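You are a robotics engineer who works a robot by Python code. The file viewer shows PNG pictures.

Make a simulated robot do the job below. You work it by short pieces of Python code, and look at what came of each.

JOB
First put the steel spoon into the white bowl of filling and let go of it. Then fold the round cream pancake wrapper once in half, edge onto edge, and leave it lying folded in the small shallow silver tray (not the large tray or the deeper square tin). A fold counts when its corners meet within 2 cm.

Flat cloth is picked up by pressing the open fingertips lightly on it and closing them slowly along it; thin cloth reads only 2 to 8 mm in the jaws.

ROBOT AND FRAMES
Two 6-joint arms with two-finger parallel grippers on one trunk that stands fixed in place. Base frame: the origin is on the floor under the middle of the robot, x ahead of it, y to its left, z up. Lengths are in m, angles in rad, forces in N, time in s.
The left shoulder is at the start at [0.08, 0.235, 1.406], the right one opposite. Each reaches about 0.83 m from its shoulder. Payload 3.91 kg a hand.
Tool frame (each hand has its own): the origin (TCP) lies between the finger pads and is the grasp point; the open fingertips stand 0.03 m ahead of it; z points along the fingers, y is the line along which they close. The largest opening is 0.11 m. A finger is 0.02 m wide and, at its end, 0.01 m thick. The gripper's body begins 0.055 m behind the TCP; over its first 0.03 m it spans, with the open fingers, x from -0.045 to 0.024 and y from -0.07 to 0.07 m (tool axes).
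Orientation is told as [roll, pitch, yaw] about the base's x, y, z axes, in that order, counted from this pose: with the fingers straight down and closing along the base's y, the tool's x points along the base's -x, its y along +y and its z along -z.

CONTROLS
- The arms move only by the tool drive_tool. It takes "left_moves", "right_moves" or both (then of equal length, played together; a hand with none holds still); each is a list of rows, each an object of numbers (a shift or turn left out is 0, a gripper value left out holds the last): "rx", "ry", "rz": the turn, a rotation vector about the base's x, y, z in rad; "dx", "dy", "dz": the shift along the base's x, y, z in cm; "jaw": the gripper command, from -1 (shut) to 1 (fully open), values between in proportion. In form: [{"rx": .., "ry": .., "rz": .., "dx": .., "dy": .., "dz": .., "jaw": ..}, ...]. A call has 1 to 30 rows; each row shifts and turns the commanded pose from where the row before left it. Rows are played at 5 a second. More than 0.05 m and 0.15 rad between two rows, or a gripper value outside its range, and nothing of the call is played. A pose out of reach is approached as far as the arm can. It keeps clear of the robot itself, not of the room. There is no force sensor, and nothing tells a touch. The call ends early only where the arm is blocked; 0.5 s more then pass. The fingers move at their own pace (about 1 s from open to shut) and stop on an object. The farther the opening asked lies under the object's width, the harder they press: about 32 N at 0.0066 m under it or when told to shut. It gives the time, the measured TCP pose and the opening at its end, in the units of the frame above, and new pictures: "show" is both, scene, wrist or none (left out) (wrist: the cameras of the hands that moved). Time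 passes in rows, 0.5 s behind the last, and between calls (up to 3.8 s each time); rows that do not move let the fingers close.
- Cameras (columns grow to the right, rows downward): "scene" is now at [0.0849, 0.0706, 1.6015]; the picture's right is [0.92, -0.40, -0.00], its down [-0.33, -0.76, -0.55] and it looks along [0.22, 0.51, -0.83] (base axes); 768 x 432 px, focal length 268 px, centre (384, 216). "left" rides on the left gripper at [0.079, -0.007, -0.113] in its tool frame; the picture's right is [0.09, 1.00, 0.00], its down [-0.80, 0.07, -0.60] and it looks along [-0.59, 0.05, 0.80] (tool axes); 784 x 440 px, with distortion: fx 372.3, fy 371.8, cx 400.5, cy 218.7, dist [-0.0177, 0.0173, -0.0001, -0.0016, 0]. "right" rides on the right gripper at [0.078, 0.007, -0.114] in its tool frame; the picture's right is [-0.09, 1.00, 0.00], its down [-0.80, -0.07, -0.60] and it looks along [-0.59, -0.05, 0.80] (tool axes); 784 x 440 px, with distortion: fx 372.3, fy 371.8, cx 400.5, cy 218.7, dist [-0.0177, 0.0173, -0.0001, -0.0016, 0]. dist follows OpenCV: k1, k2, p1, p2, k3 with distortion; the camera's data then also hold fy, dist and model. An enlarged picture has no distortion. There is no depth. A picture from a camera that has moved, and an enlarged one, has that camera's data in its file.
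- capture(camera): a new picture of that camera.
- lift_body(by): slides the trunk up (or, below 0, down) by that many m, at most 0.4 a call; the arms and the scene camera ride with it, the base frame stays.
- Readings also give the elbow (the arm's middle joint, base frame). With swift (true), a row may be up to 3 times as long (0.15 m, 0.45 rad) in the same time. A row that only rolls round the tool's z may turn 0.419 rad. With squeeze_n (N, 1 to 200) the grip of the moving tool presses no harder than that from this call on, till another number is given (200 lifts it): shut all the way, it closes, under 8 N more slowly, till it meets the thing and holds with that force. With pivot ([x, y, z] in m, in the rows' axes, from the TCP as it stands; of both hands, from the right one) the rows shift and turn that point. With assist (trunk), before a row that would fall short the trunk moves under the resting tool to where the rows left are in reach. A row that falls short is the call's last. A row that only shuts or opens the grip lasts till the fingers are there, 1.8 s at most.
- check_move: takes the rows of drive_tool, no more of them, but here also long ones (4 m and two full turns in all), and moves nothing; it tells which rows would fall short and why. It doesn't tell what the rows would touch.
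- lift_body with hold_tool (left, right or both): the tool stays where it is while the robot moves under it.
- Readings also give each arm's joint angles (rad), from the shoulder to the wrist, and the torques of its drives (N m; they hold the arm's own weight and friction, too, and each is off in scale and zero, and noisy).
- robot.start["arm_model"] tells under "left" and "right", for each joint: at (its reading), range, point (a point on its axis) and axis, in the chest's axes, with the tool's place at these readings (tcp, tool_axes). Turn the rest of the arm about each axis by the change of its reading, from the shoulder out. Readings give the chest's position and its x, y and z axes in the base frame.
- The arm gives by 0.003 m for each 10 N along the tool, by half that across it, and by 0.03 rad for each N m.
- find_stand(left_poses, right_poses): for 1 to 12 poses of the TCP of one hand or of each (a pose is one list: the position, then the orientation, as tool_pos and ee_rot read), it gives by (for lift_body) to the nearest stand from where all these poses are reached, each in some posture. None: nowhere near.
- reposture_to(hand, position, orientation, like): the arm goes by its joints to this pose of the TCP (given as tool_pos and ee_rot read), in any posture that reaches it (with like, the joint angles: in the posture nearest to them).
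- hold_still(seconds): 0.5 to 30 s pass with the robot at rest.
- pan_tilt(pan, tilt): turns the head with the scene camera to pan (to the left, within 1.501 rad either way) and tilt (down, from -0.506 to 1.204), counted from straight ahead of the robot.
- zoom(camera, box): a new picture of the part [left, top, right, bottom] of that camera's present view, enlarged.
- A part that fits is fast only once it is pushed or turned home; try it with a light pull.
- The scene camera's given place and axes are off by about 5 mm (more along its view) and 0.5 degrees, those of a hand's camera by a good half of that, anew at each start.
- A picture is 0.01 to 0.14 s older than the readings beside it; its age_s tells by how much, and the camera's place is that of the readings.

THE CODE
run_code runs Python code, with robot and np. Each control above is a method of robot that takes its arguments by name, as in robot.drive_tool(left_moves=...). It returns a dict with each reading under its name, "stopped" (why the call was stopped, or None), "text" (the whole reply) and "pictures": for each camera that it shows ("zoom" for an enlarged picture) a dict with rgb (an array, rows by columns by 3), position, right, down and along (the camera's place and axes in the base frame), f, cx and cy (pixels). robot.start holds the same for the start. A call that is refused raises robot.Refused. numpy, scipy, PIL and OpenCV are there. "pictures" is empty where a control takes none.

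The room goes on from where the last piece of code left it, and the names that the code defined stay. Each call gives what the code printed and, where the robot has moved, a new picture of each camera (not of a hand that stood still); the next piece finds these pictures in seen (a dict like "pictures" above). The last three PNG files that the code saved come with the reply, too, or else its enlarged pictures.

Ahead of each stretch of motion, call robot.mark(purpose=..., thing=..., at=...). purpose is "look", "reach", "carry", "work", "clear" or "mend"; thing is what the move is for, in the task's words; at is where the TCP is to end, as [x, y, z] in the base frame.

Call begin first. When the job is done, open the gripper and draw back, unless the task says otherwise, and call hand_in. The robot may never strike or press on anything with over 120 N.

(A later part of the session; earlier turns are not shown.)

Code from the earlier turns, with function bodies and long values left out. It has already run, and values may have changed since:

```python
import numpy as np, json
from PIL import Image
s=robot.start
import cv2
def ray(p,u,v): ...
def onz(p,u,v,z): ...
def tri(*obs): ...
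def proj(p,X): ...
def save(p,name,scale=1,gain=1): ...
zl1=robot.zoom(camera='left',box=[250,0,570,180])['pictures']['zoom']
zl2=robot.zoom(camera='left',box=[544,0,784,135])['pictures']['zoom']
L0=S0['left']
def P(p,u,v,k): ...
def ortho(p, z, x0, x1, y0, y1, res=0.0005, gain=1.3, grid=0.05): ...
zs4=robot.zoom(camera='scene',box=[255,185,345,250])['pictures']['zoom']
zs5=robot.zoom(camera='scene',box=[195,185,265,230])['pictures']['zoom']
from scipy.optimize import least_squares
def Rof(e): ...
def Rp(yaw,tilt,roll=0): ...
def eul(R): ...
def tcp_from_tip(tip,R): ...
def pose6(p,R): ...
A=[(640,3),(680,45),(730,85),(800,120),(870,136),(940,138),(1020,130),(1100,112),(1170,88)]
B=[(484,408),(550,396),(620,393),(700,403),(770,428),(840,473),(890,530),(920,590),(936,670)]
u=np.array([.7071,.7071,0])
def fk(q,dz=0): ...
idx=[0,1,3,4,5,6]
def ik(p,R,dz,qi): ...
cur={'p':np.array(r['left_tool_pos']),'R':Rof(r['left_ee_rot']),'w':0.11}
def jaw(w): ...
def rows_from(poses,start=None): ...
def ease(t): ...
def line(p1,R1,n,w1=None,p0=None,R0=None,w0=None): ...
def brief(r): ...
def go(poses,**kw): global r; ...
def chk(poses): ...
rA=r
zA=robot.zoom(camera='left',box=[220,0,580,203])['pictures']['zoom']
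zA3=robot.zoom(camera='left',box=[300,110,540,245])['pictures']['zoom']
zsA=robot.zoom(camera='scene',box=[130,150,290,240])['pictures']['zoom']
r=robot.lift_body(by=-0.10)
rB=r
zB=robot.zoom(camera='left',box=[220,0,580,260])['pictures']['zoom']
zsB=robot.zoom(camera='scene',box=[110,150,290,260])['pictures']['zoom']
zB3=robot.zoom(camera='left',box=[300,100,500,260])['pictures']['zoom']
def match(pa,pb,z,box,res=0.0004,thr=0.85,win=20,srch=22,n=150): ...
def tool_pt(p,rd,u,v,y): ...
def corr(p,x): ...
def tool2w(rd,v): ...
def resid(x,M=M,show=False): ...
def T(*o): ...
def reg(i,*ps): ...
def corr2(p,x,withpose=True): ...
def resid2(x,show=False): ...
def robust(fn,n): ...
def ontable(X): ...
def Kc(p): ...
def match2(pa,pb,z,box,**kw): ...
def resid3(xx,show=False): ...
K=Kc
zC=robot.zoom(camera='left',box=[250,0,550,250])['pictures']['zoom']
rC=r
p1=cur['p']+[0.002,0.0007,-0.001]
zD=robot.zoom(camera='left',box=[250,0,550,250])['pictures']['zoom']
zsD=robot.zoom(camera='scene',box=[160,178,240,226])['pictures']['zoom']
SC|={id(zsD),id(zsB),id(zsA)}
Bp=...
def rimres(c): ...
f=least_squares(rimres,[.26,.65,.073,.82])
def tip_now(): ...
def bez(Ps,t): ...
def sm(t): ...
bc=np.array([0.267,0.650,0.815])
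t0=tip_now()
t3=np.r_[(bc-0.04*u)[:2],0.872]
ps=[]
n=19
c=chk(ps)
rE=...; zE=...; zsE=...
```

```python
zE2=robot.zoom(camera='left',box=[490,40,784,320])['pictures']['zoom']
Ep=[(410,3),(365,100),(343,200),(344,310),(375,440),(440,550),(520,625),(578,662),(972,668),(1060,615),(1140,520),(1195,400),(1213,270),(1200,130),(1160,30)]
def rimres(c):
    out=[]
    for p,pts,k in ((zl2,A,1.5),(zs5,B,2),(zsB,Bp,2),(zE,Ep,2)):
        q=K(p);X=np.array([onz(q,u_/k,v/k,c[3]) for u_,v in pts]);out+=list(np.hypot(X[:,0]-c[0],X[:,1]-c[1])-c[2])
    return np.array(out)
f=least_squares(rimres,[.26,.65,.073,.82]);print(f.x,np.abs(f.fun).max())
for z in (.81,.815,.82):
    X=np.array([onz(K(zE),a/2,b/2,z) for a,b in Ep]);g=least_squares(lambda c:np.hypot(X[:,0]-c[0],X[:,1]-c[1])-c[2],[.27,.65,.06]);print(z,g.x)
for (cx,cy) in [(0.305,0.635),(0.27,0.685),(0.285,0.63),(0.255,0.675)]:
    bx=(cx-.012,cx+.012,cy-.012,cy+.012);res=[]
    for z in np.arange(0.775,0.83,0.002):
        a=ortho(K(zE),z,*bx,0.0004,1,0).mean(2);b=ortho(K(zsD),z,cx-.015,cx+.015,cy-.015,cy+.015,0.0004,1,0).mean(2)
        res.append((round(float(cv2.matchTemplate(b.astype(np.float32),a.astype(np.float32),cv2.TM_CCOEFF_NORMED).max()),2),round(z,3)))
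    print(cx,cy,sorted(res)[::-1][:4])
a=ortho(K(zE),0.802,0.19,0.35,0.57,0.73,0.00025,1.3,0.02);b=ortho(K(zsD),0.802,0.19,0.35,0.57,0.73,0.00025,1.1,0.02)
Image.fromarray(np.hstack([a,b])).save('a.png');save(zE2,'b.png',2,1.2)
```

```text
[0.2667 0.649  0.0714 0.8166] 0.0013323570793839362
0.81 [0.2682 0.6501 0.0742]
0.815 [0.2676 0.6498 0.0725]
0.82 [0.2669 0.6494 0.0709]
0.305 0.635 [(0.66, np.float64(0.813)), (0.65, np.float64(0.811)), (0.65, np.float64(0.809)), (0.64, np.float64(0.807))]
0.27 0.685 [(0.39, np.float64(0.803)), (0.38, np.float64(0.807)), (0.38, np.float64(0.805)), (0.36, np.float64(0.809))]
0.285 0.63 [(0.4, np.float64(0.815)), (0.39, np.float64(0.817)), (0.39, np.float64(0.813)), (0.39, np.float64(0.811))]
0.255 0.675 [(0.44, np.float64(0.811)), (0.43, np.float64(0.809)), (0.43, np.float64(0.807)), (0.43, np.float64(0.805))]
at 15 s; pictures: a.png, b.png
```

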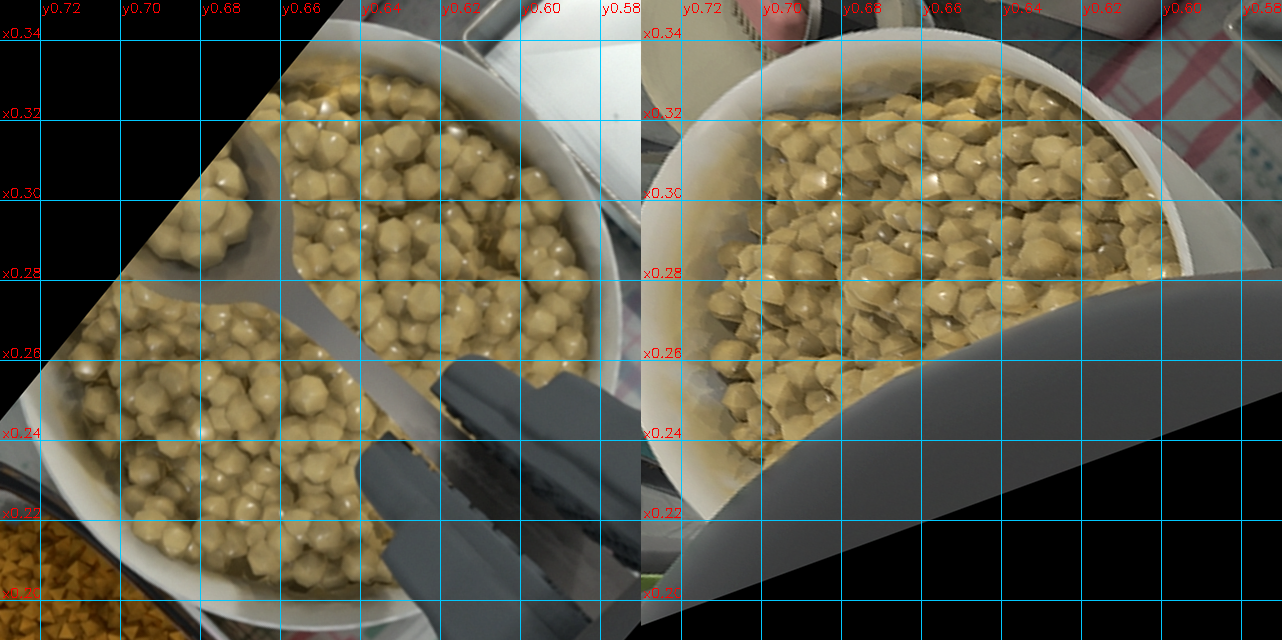

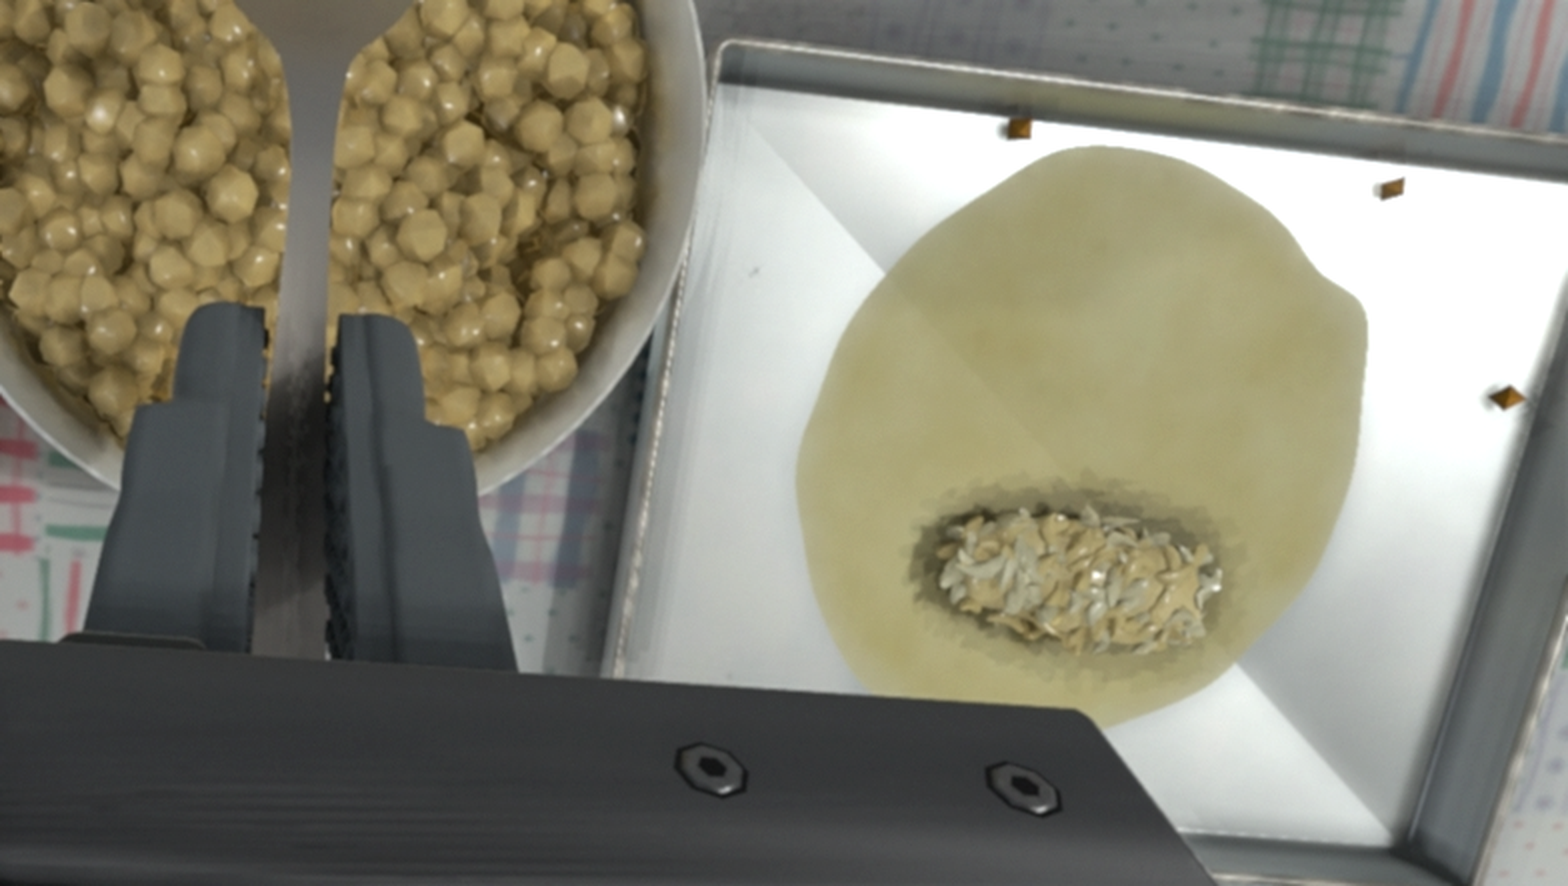

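```python
bc=np.array([0.267,0.6495,0.8166])
Rb=Rp(-135,23.5);tb=np.r_[(bc-0.037*u)[:2],0.8125]
go(line(tcp_from_tip(tb,Rb),Rb,8));rF=r
zF=robot.zoom(camera='left',box=[220,0,580,260])['pictures']['zoom']
zsF=robot.zoom(camera='scene',box=[160,178,240,226])['pictures']['zoom'];SC.add(id(zsF))
save(zF,'a.png',2,1.5);save(zsF,'b.png',2,1.2)
```

```text
t 17.0 stopped None pos [0.2325, 0.6143, 0.8403] rot deg [   0.1   23.9 -134.6] w 0.0085
 cmd [0.2324 0.6149 0.84  ] [   0.    23.5 -135. ]  q [-0.675, 1.082, 0.0, 1.726, 0.611, -0.726, -2.082] tau [-1.53, 12.54, 0.3, 1.49, -0.32, 0.21, 0.07] chest [0.0036, 0.0035, 1.3062]
at 17 s; pictures: scene, left, a.png, b.png
```

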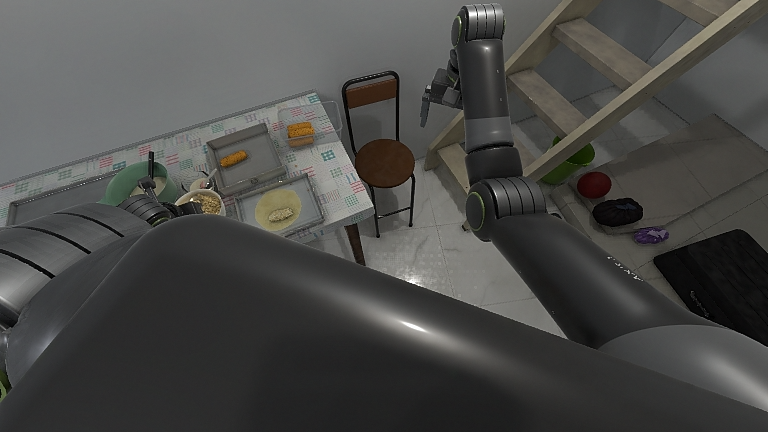

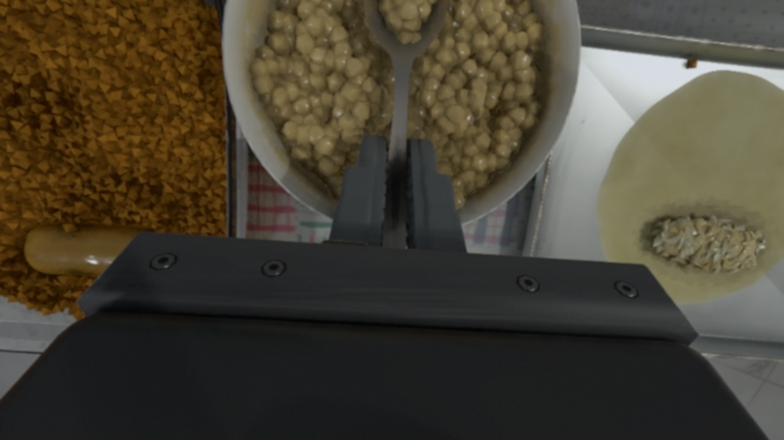

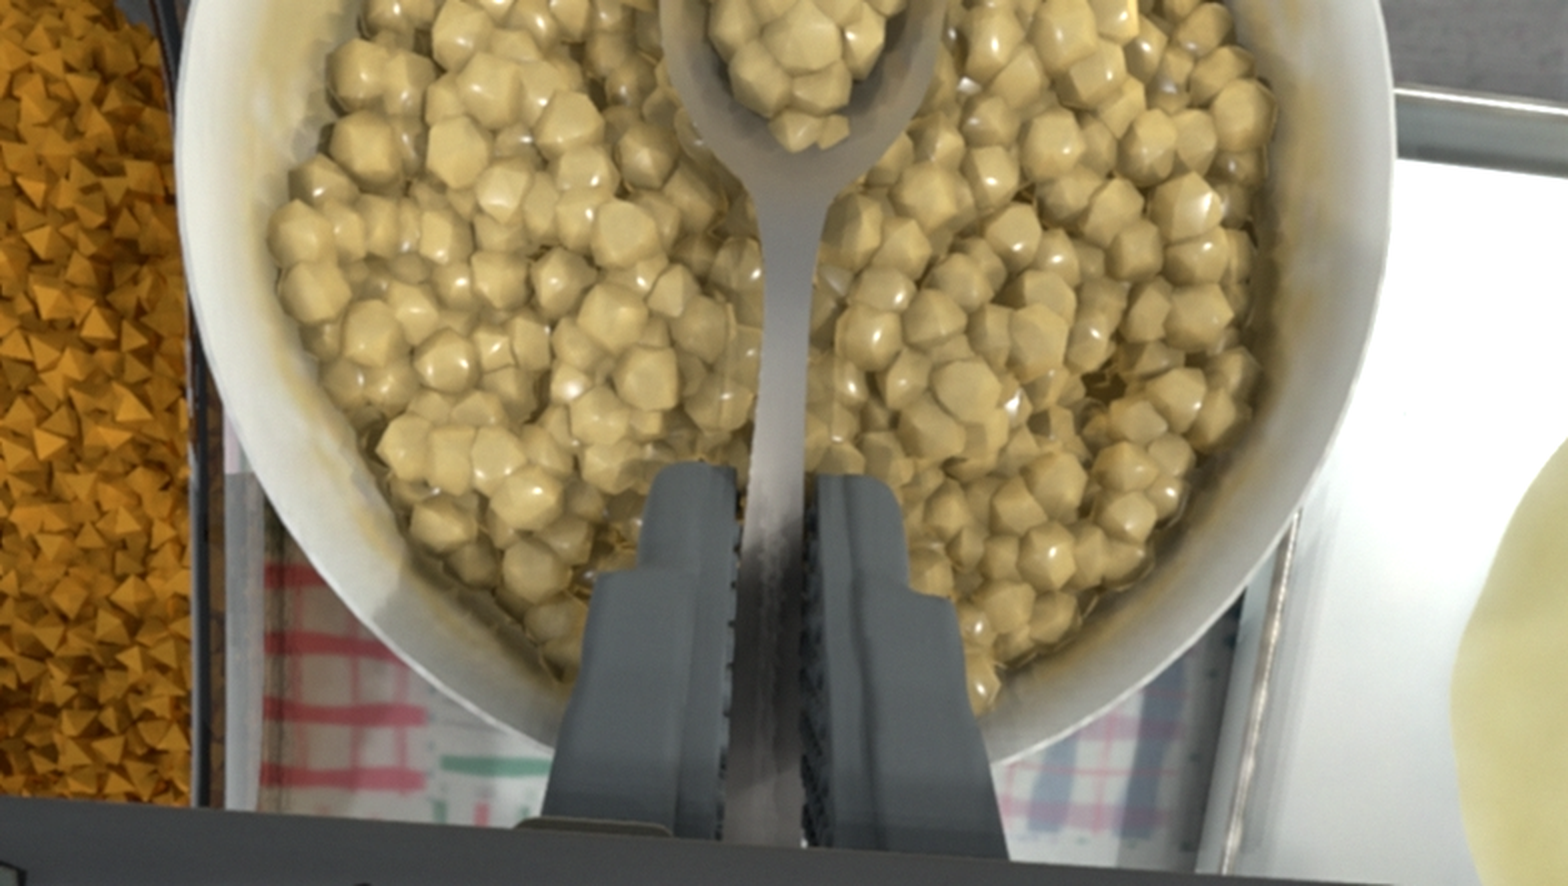

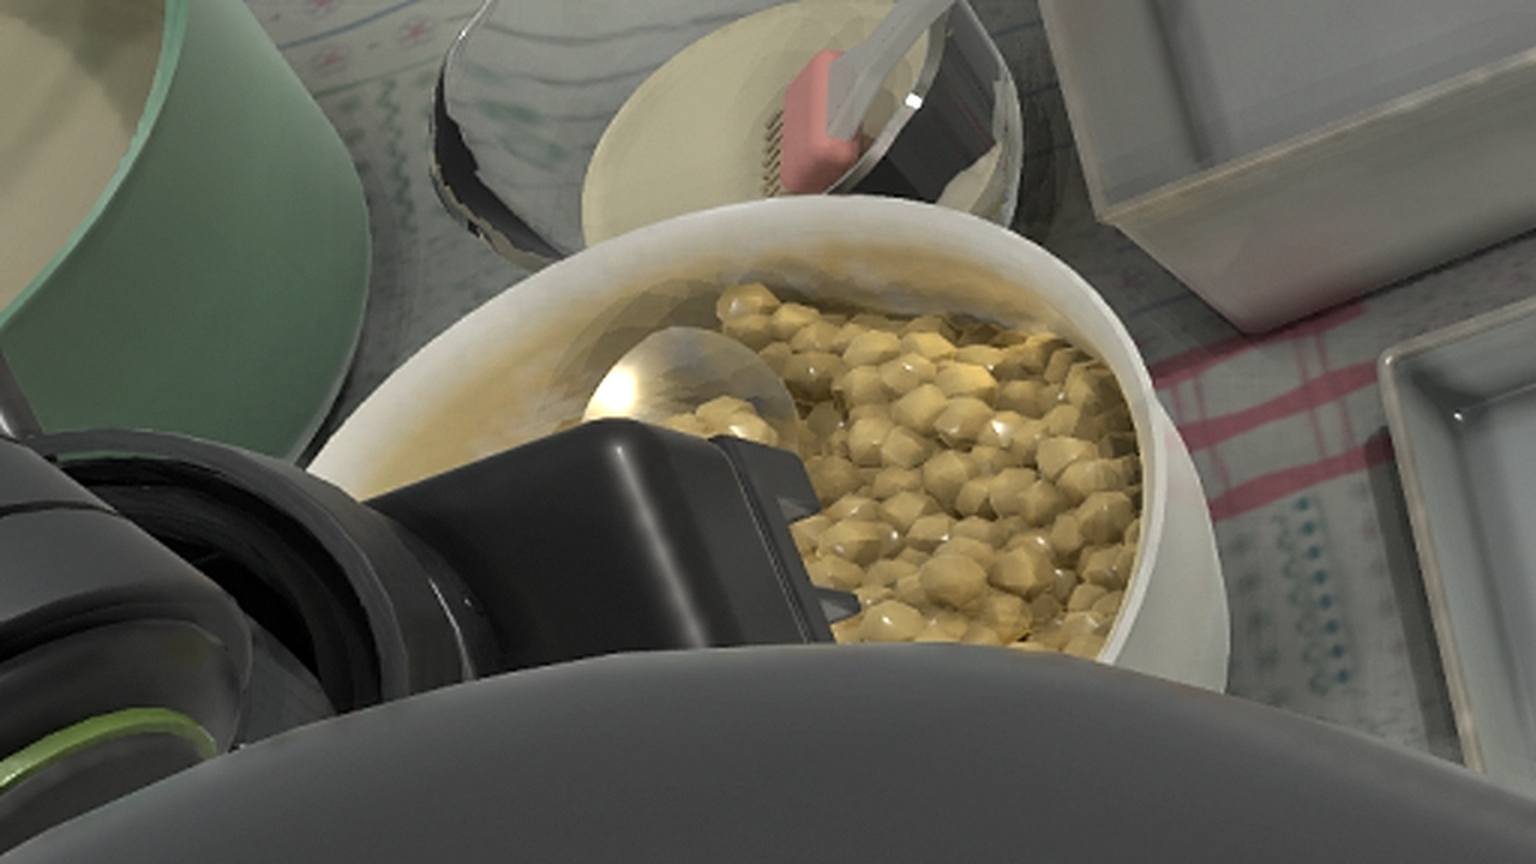

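```python
robot.mark(purpose='clear',thing='steel spoon',at=[float(cur['p'][0]),float(cur['p'][1]),0.89])
go([(cur['p'].copy(),cur['R'].copy(),0.016),(cur['p'].copy(),cur['R'].copy(),0.025)]);rG=r
zG=robot.zoom(camera='left',box=[220,0,580,260])['pictures']['zoom']
zG2=robot.zoom(camera='left',box=[540,30,784,340])['pictures']['zoom']
save(zG,'a.png',1.5,1.5)
v=np.array([-.7071,.7071,0])
def ab(X): X=np.asarray(X);return np.stack([X@u,X@v,X[...,2]],-1)
def xyz(a,b,z): return u*a+v*b+np.array([0,0,z])
def rotp(p):
    Q=np.array([u,v,[0,0,1]]);q=dict(p)
    for k in ('position','right','down','along'): q[k]=Q@np.array(p[k])
    return q
def orthoab(p,z,a0=0.48,a1=0.72,b0=-0.06,b1=0.2,res=0.0003,gain=1.2,grid=0.02): return ortho(rotp(K(p)),z,a0,a1,b0,b1,res,gain,grid)
print('crumb2',T((zl1,1010,314,1.5),(zs4,413,310,2),(zsE,462,177,2),(zE2,1020,128,2)))
print('crumb3',T((zl1,692,524,1.5),(zA,1211,354,2),(zB,1291,188,2),(zC,1103,70,1.5),(zsE,850,55,2),(zE2,1392,188,2)))
print('crumb1',T((zl1,459,501,1.5),(zB,1124,524,2),(zC,918,431,1.5),(zsE,1077,136,2),(zE2,1506,397,2)))
print('speck',T((zsE,265,392,2),(zE2,755,271,2)))
print('bump',T((zl1,630,452,1.5),(zA,1082,420,2),(zB,1143,260,2),(zsE,890,143,2),(zE2,1362,305,2)))
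print('c3',T((zl2,388,172,1.5),(zs4,85,373,2),(zE2,724,45,2)))
Image.fromarray(np.hstack([orthoab(zsE,0.751),orthoab(zE2,0.751)])).save('b.png')
```

```text
t 18.2 stopped None pos [0.2321, 0.6145, 0.8409] rot deg [   0.1   23.8 -134.6] w 0.0251
 cmd [0.2324 0.6149 0.84  ] [   0.    23.5 -135. ]  q [-0.674, 1.086, 0.0, 1.724, 0.618, -0.728, -2.086] tau [-1.72, 11.92, 0.36, 1.29, -0.24, 0.15, 0.07] chest [0.0035, 0.0035, 1.3062]
crumb2 (array([0.4047, 0.5498, 0.7532]), [0.0003, 0.0003, 0.0003, 0.0008])
crumb3 (array([0.4673, 0.4798, 0.7538]), [0.0006, 0.0001, 0.0002, 0.0007, 0.0009, 0.001])
crumb1 (array([0.4654, 0.4165, 0.7544]), [0.0002, 0.0003, 0.0008, 0.0008, 0.0008])
speck (array([0.3388, 0.5634, 0.7504]), [0.0002, 0.0002])
bump (array([0.4492, 0.4594, 0.7519]), [0.0016, 0.0005, 0.0003, 0.0009, 0.0011])
c3 (array([0.3547, 0.6109, 0.7682]), [0.0005, 0.0008, 0.0006])
at 18 s; pictures: scene, left, a.png, b.png
```

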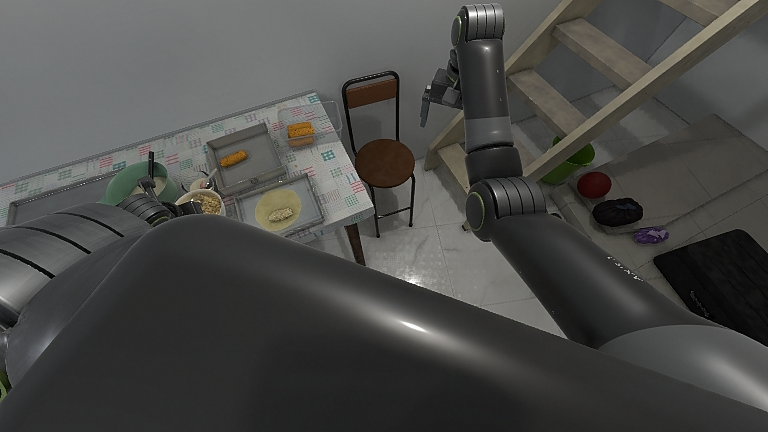

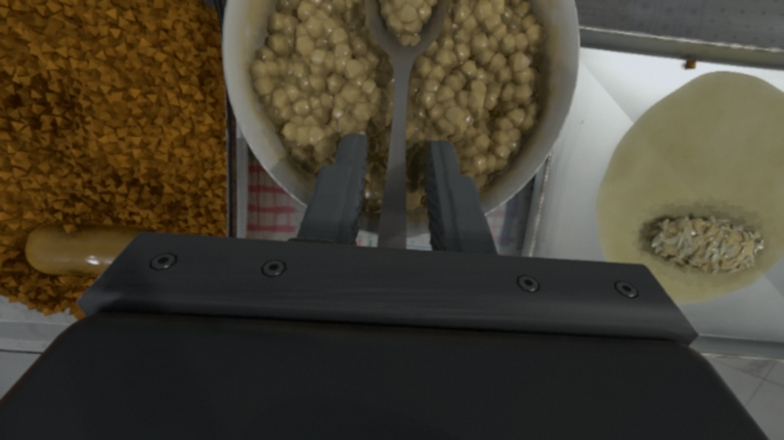

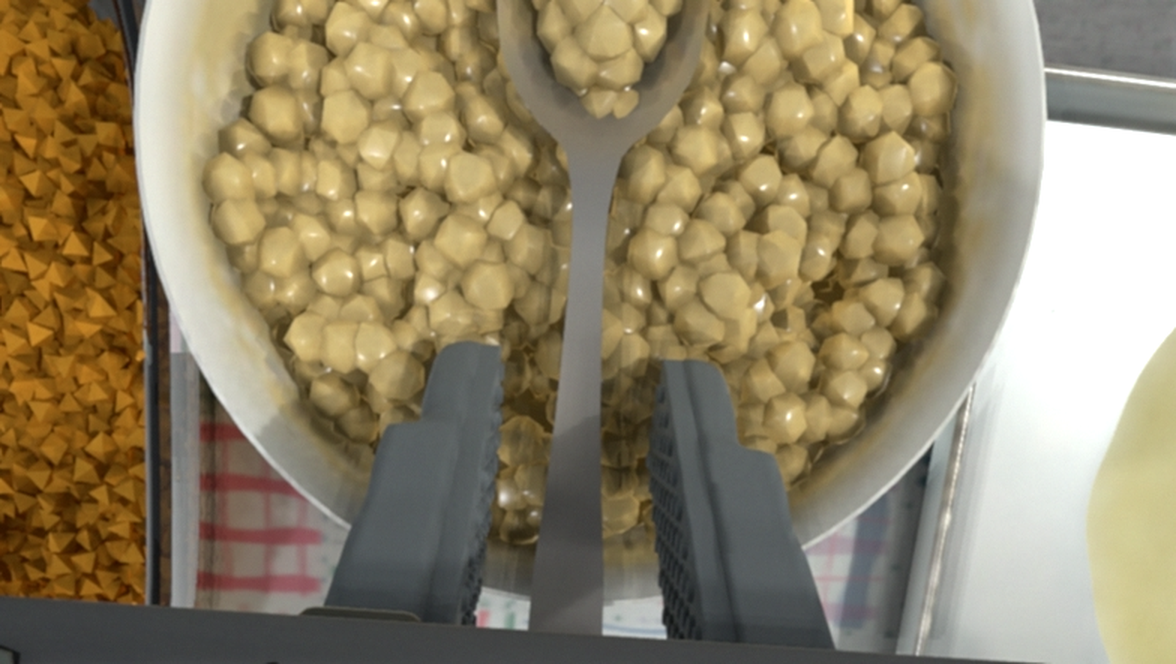

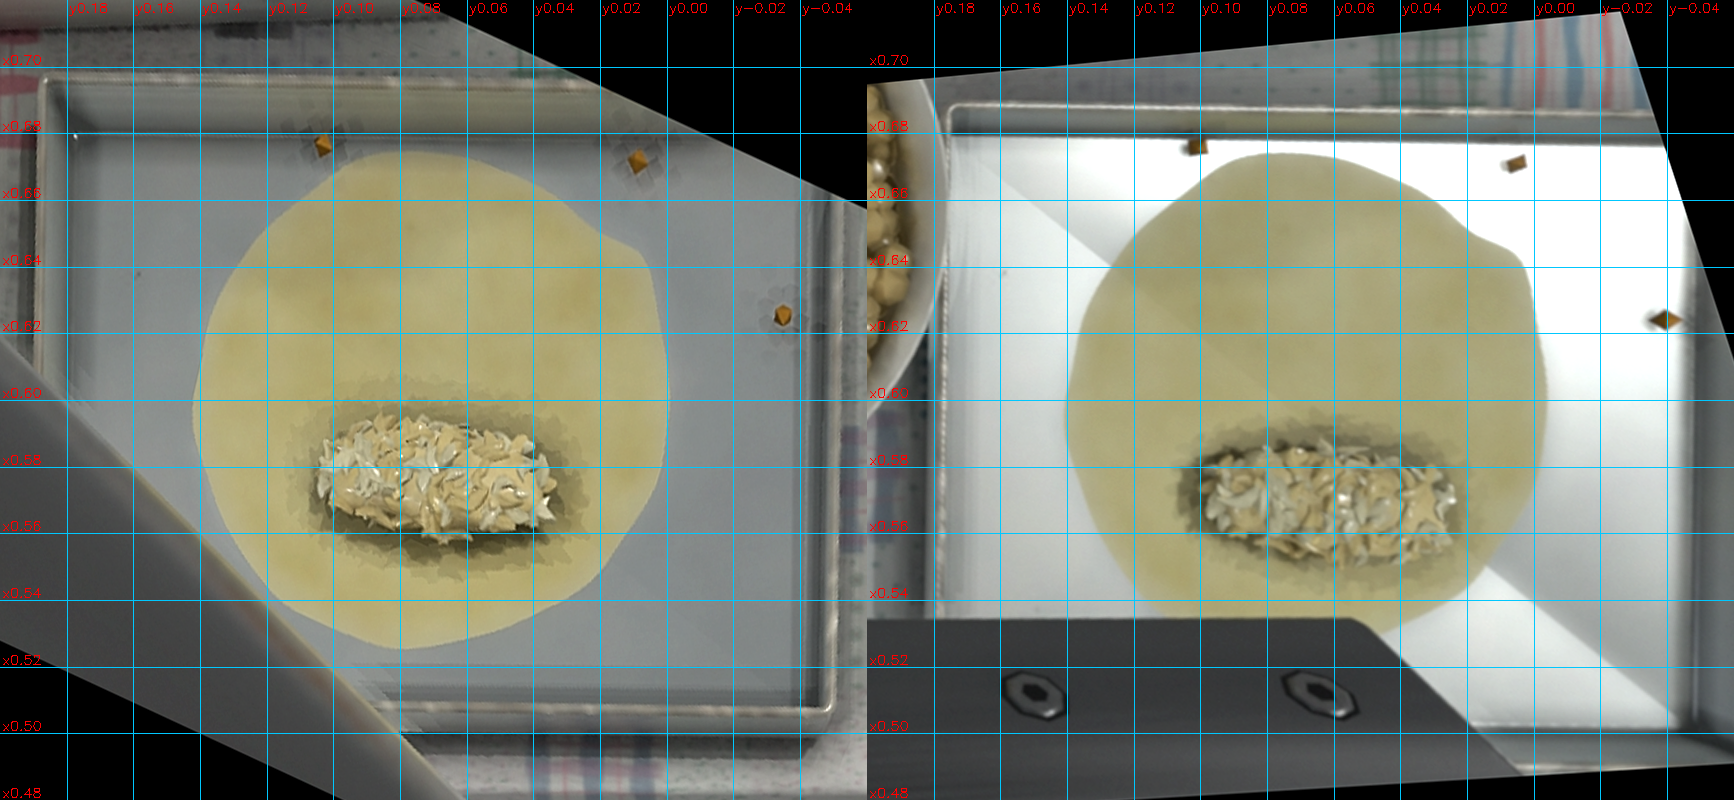

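```python
TP=-18;Rpin=Rp(-135,TP)
corner=xyz(0.663,0.072,0.751)
tip_pin=corner-0.0097*Rpin[:,0];print(ab(tip_pin),Rpin)
t0=tip_now();t3=tip_pin+[0,0,0.028];ps=[];n=16
for i in range(1,n+1):
    t=0.25*i/n+0.75*sm(i/n)
    tp=bez([t0,t0+[0,0,0.09]-0.006*u,np.r_[t3[:2],0.905],t3],t)
    k=sm((t-0.1)/0.85);R=Rp(-135,23.5+k*(TP-23.5))
    ps.append((tcp_from_tip(tp,R),R,0.025 if i<5 else 0.034));print(ab(tp).round(3))
c=chk(ps)
if 'every row is in reach' in c['text']:
    robot.mark(purpose='reach',thing='far edge of the round cream pancake wrapper',at=[float(x) for x in tcp_from_tip(tip_pin,Rpin)])
    go(ps);rH=r
    LH=robot.capture(camera='left')['pictures']['left']
    zH=robot.zoom(camera='left',box=[200,0,600,260])['pictures']['zoom']
    zsH=robot.zoom(camera='scene',box=[160,170,330,250])['pictures']['zoom'];SC.add(id(zsH))
    save(zH,'a.png',2,1.3);save(zsH,'b.png',2,1.2)
```

```text
[0.6538 0.072  0.754 ] [[ 0.6725  0.7071 -0.2185]
 [ 0.6725 -0.7071 -0.2185]
 [-0.309   0.     -0.9511]]
[0.611 0.27  0.819]
[0.611 0.268 0.829]
[0.611 0.263 0.84 ]
[0.613 0.254 0.852]
[0.615 0.239 0.863]
[0.619 0.22  0.872]
[0.624 0.196 0.877]
[0.63  0.171 0.877]
[0.636 0.146 0.873]
[0.642 0.123 0.864]
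[0.646 0.103 0.852]
[0.65  0.089 0.836]
[0.652 0.079 0.82 ]
[0.653 0.074 0.804]
[0.654 0.072 0.791]
[0.654 0.072 0.782]
every row is in reach
t 23.0 stopped None pos [0.4192, 0.5194, 0.8108] rot deg [  -0.1  -17.8 -134.6] w 0.0343
 cmd [0.4179 0.5198 0.8105] [  -0.  -18. -135.]  q [0.274, 0.717, 0.0, 0.998, 0.852, -1.672, -2.662] tau [10.39, 12.04, 0.67, 3.51, 0.13, -0.43, -0.02] chest [0.0047, 0.0028, 1.3052]
at 23 s; pictures: scene, left, a.png, b.png
```

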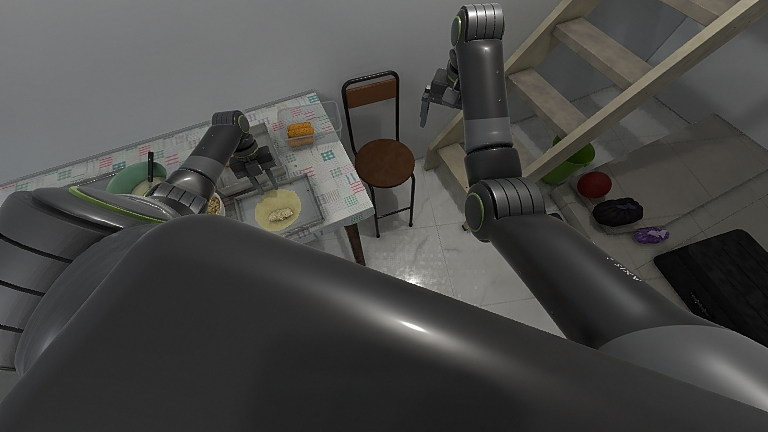

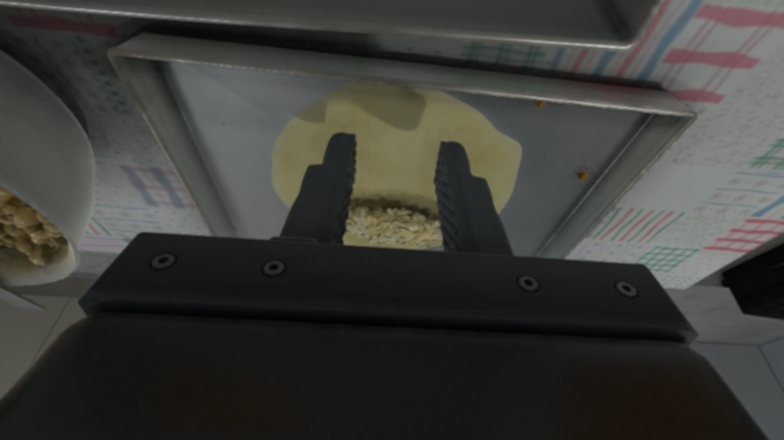

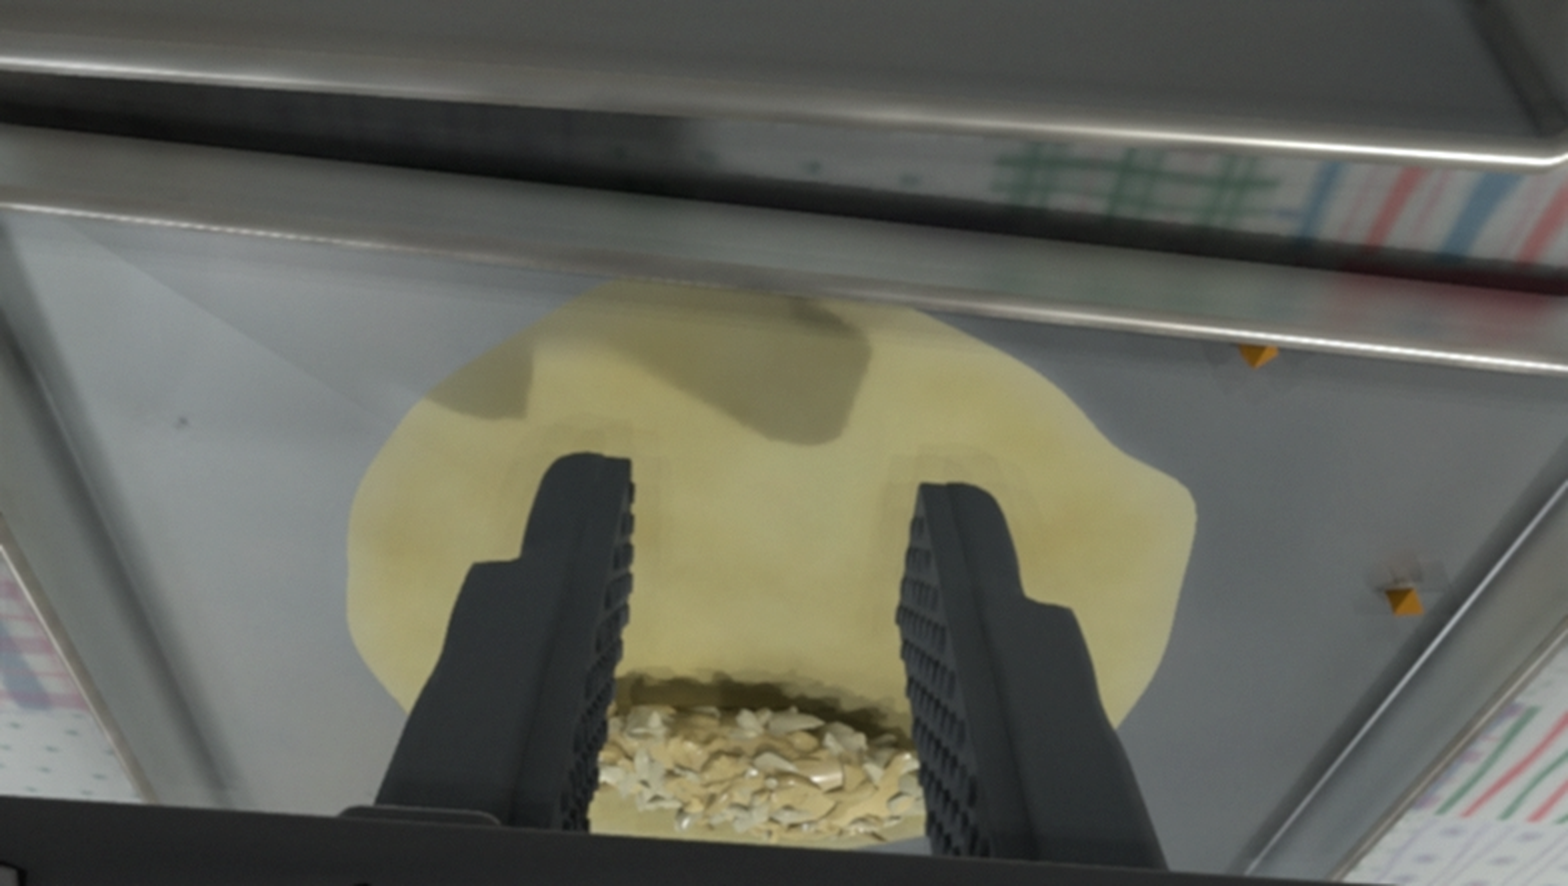

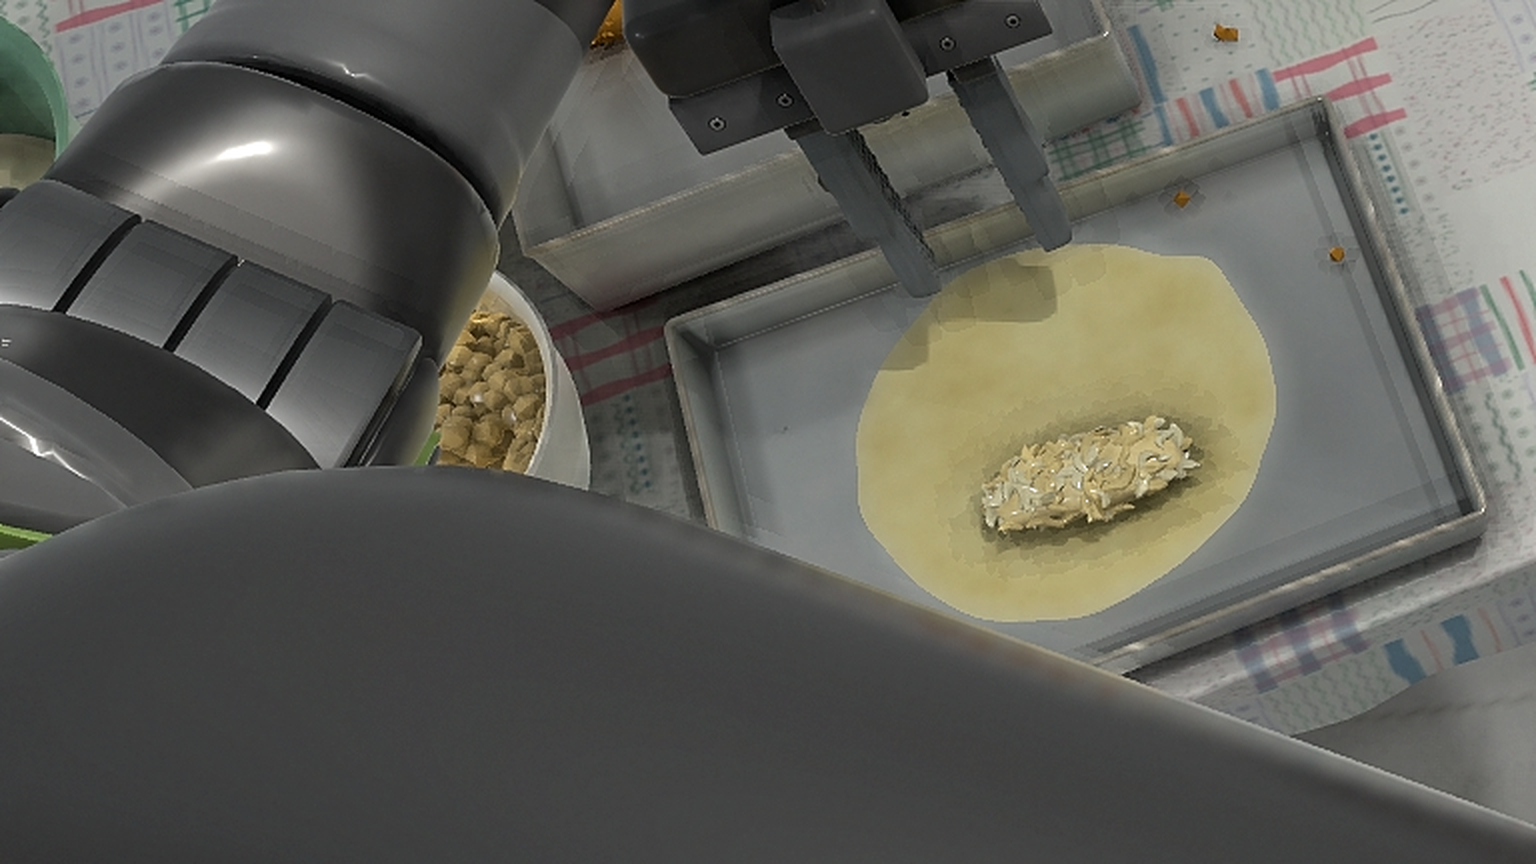

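```python
print('speck',T((zsE,265,392,2),(zE2,755,271,2),(zH,182,422,2),(zsH,786,430,2)),T((zE2,755,271,2),(zH,182,422,2)))
print('crumb1',T((zl1,459,501,1.5),(zB,1124,524,2),(zC,918,431,1.5),(zsE,1077,136,2),(zE2,1506,397,2),(zH,1404,601,2)))
print('bump',T((zB,1143,260,2),(zsE,890,143,2),(zE2,1362,305,2),(zH,1190,492,2)))
# wrapper outline agreement for different plane heights
def outline(p,z):
    im=orthoab(p,z,gain=1,grid=0).astype(float);return cv2.GaussianBlur(((im[...,0]+im[...,1])/2-im[...,2])/(im.mean(2)+5),(0,0),1.5)
for z in (0.749,0.751,0.753,0.755):
    out=[]
    for p in (zsH,zH,zE2):
        o=outline(p,z);row=[]
        for b in (0.115,0.03):
            col=o[:,int((0.2-b)/0.0003)];i=np.argmax(col[150:330]>0.2)+150;row.append(round(0.72-i*0.0003,4))
        out.append(row)
    print(z,out)
Image.fromarray(np.hstack([orthoab(zsH,0.7515),orthoab(zH,0.7515)])).save('a.png')
Image.fromarray(np.hstack([orthoab(p,0.768,0.54,0.61,0.02,0.12,0.0002,1.3,0.01) for p in (zsE,zH,zA)])).save('b.png')
for nm,sx,sy in (('L',1,-1),('R',1,1)):
    print(nm,proj(K(zH),tool2w(rH,[sx*.0097,sy*.0176,.0305]))*2,proj(K(zsH),tool2w(rH,[-.0097,sy*.0176,.0305]))*2)
zH2=robot.zoom(camera='left',box=[0,120,200,320])['pictures']['zoom'];save(zH2,'c.png',1.3,1.8)
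```

```text
speck (array([0.3382, 0.5633, 0.7513]), [0.0005, 0.0006, 0.0014, 0.0009]) (array([0.3382, 0.5641, 0.7527]), [0.0002, 0.0002])
crumb1 (array([0.4652, 0.4166, 0.7542]), [0.0002, 0.0004, 0.0007, 0.0008, 0.001, 0.0011])
bump (array([0.4486, 0.4592, 0.7525]), [0.0003, 0.001, 0.0013, 0.0017])
0.749 [[np.float64(0.6573), np.float64(0.6591)], [np.float64(0.6516), np.float64(0.6522)], [np.float64(0.6507), np.float64(0.6594)]]
0.751 [[np.float64(0.6552), np.float64(0.6576)], [np.float64(0.6528), np.float64(0.6531)], [np.float64(0.6513), np.float64(0.6579)]]
0.753 [[np.float64(0.6534), np.float64(0.6564)], [np.float64(0.654), np.float64(0.6543)], [np.float64(0.6525), np.float64(0.6558)]]
0.755 [[np.float64(0.6516), np.float64(0.6552)], [np.float64(0.6552), np.float64(0.6552)], [np.float64(0.6534), np.float64(0.6537)]]
L [[654.9615 453.2851]] [[943.5645 286.7063]]
R [[939.9872 476.5164]] [[1045.9351  248.9406]]
at 24 s; pictures: a.png, b.png, c.png
```

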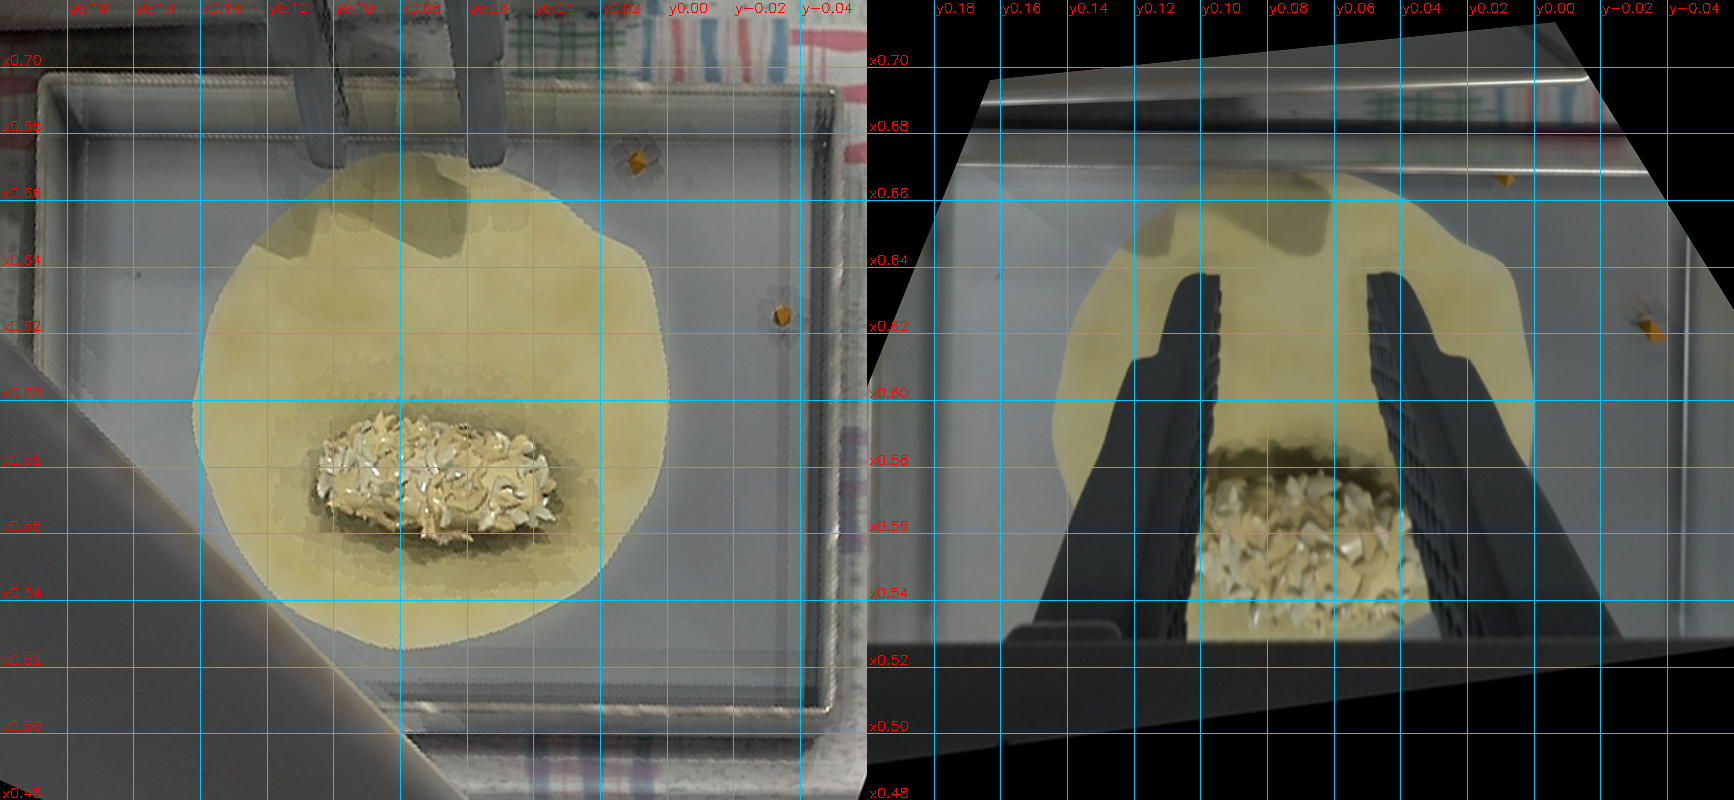

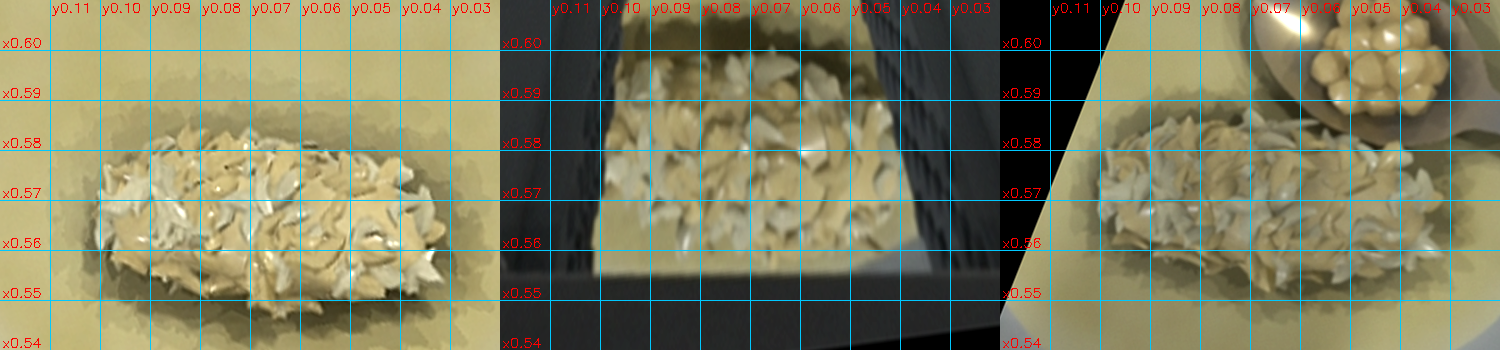

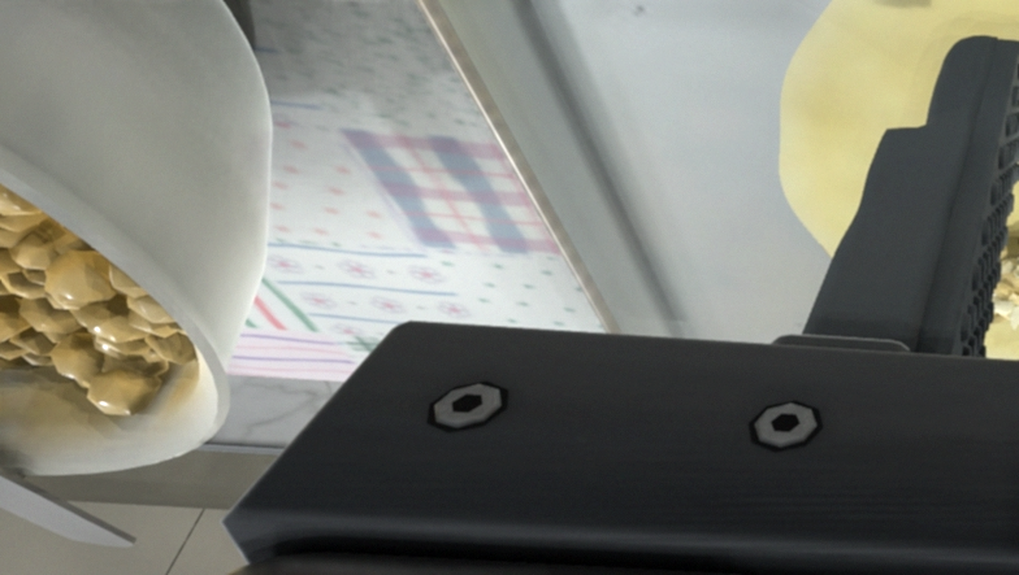

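```python
def camtool(p,rd):
    R=Rof(rd['left_ee_rot']);return R.T@(np.array(p['position'])-rd['left_tool_pos']),R.T@p['along'],R.T@p['right']
for p,rd in ((L0,s),(zA3,rA),(zB3,rB),(zC,rC),(zE,rE),(LH,rH),(zH,rH),(zH2,rH)): print(*camtool(p,rd))
rr=robot.capture(camera='left');print(rr['text'])
```

```text
[ 0.0798 -0.0067 -0.1135] [-0.5926  0.053   0.8038] [ 0.088   0.9961 -0.0007]
[ 0.0794 -0.0071 -0.1126] [-0.5923  0.0529  0.804 ] [ 0.0874  0.9961 -0.0013]
[ 0.0801 -0.0075 -0.1142] [-0.591   0.051   0.8051] [0.0863 0.9963 0.0002]
[ 0.0812 -0.0063 -0.1127] [-0.5923  0.051   0.8042] [0.0868 0.9962 0.0007]
[ 0.0794 -0.007  -0.1135] [-0.5934  0.0535  0.8031] [ 0.0877  0.9962 -0.0016]
[ 0.0787 -0.0094 -0.1137] [-0.5916  0.0516  0.8046] [ 0.0866  0.9963 -0.0002]
[ 0.0788 -0.0095 -0.1138] [-0.5919  0.0517  0.8044] [ 0.0867  0.9963 -0.0001]
[ 0.0787 -0.0093 -0.1139] [-0.5916  0.0518  0.8046] [ 0.0866  0.9962 -0.0004]
taken
at 24 s; pictures: none, as the robot has not moved
```

```python
def jacF(rd,tau0):
    q=np.array(rd['left_joint angles']);J=[]
    p0,R0_,_=fk(q,-0.1);t0=p0+0.03*R0_[:,2]
    for i in idx:
        q2=q.copy();q2[i]+=1e-4;p,R_,_=fk(q2,-0.1);J.append((p+0.03*R_[:,2]-t0)/1e-4)
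    J=np.array(J);dt=(np.array(rd['left_joint torques'])-np.array(tau0))[idx]
    return -np.linalg.lstsq(J,dt,rcond=None)[0],-(J[:,2]@dt)/(J[:,2]@J[:,2])
p0=cur['p'].copy()
go([(p0-[0,0,d],Rpin,None) for d in (0.008,0.017,0.023,0.027,0.029)]);rI=r
print('force on tip',jacF(rI,rH['left_joint torques']))
zI=robot.zoom(camera='left',box=[280,60,520,220])['pictures']['zoom']
zsI=robot.zoom(camera='scene',box=[245,180,315,225])['pictures']['zoom'];SC.add(id(zsI))
print(camtool(zI,rI)[0])
save(zI,'a.png',1.6,1.5);save(zsI,'b.png',1.6,1.3)
```

```text
t 24.7 stopped None pos [0.4183, 0.5202, 0.7872] rot deg [   0.1  -17.9 -134.8] w 0.0343
 cmd [0.4179 0.5198 0.7815] [  -0.  -18. -135.]  q [0.312, 0.684, 0.0, 0.867, 0.812, -1.6, -2.73] tau [7.2, 8.86, 0.21, 0.76, -0.41, 0.78, -0.01] chest [0.0038, 0.0011, 1.3056]
force on tip (array([-1.9314, -1.7282, 14.317 ]), np.float64(11.370707069617225))
[ 0.0793 -0.0082 -0.1138]
at 25 s; pictures: scene, left, a.png, b.png
```

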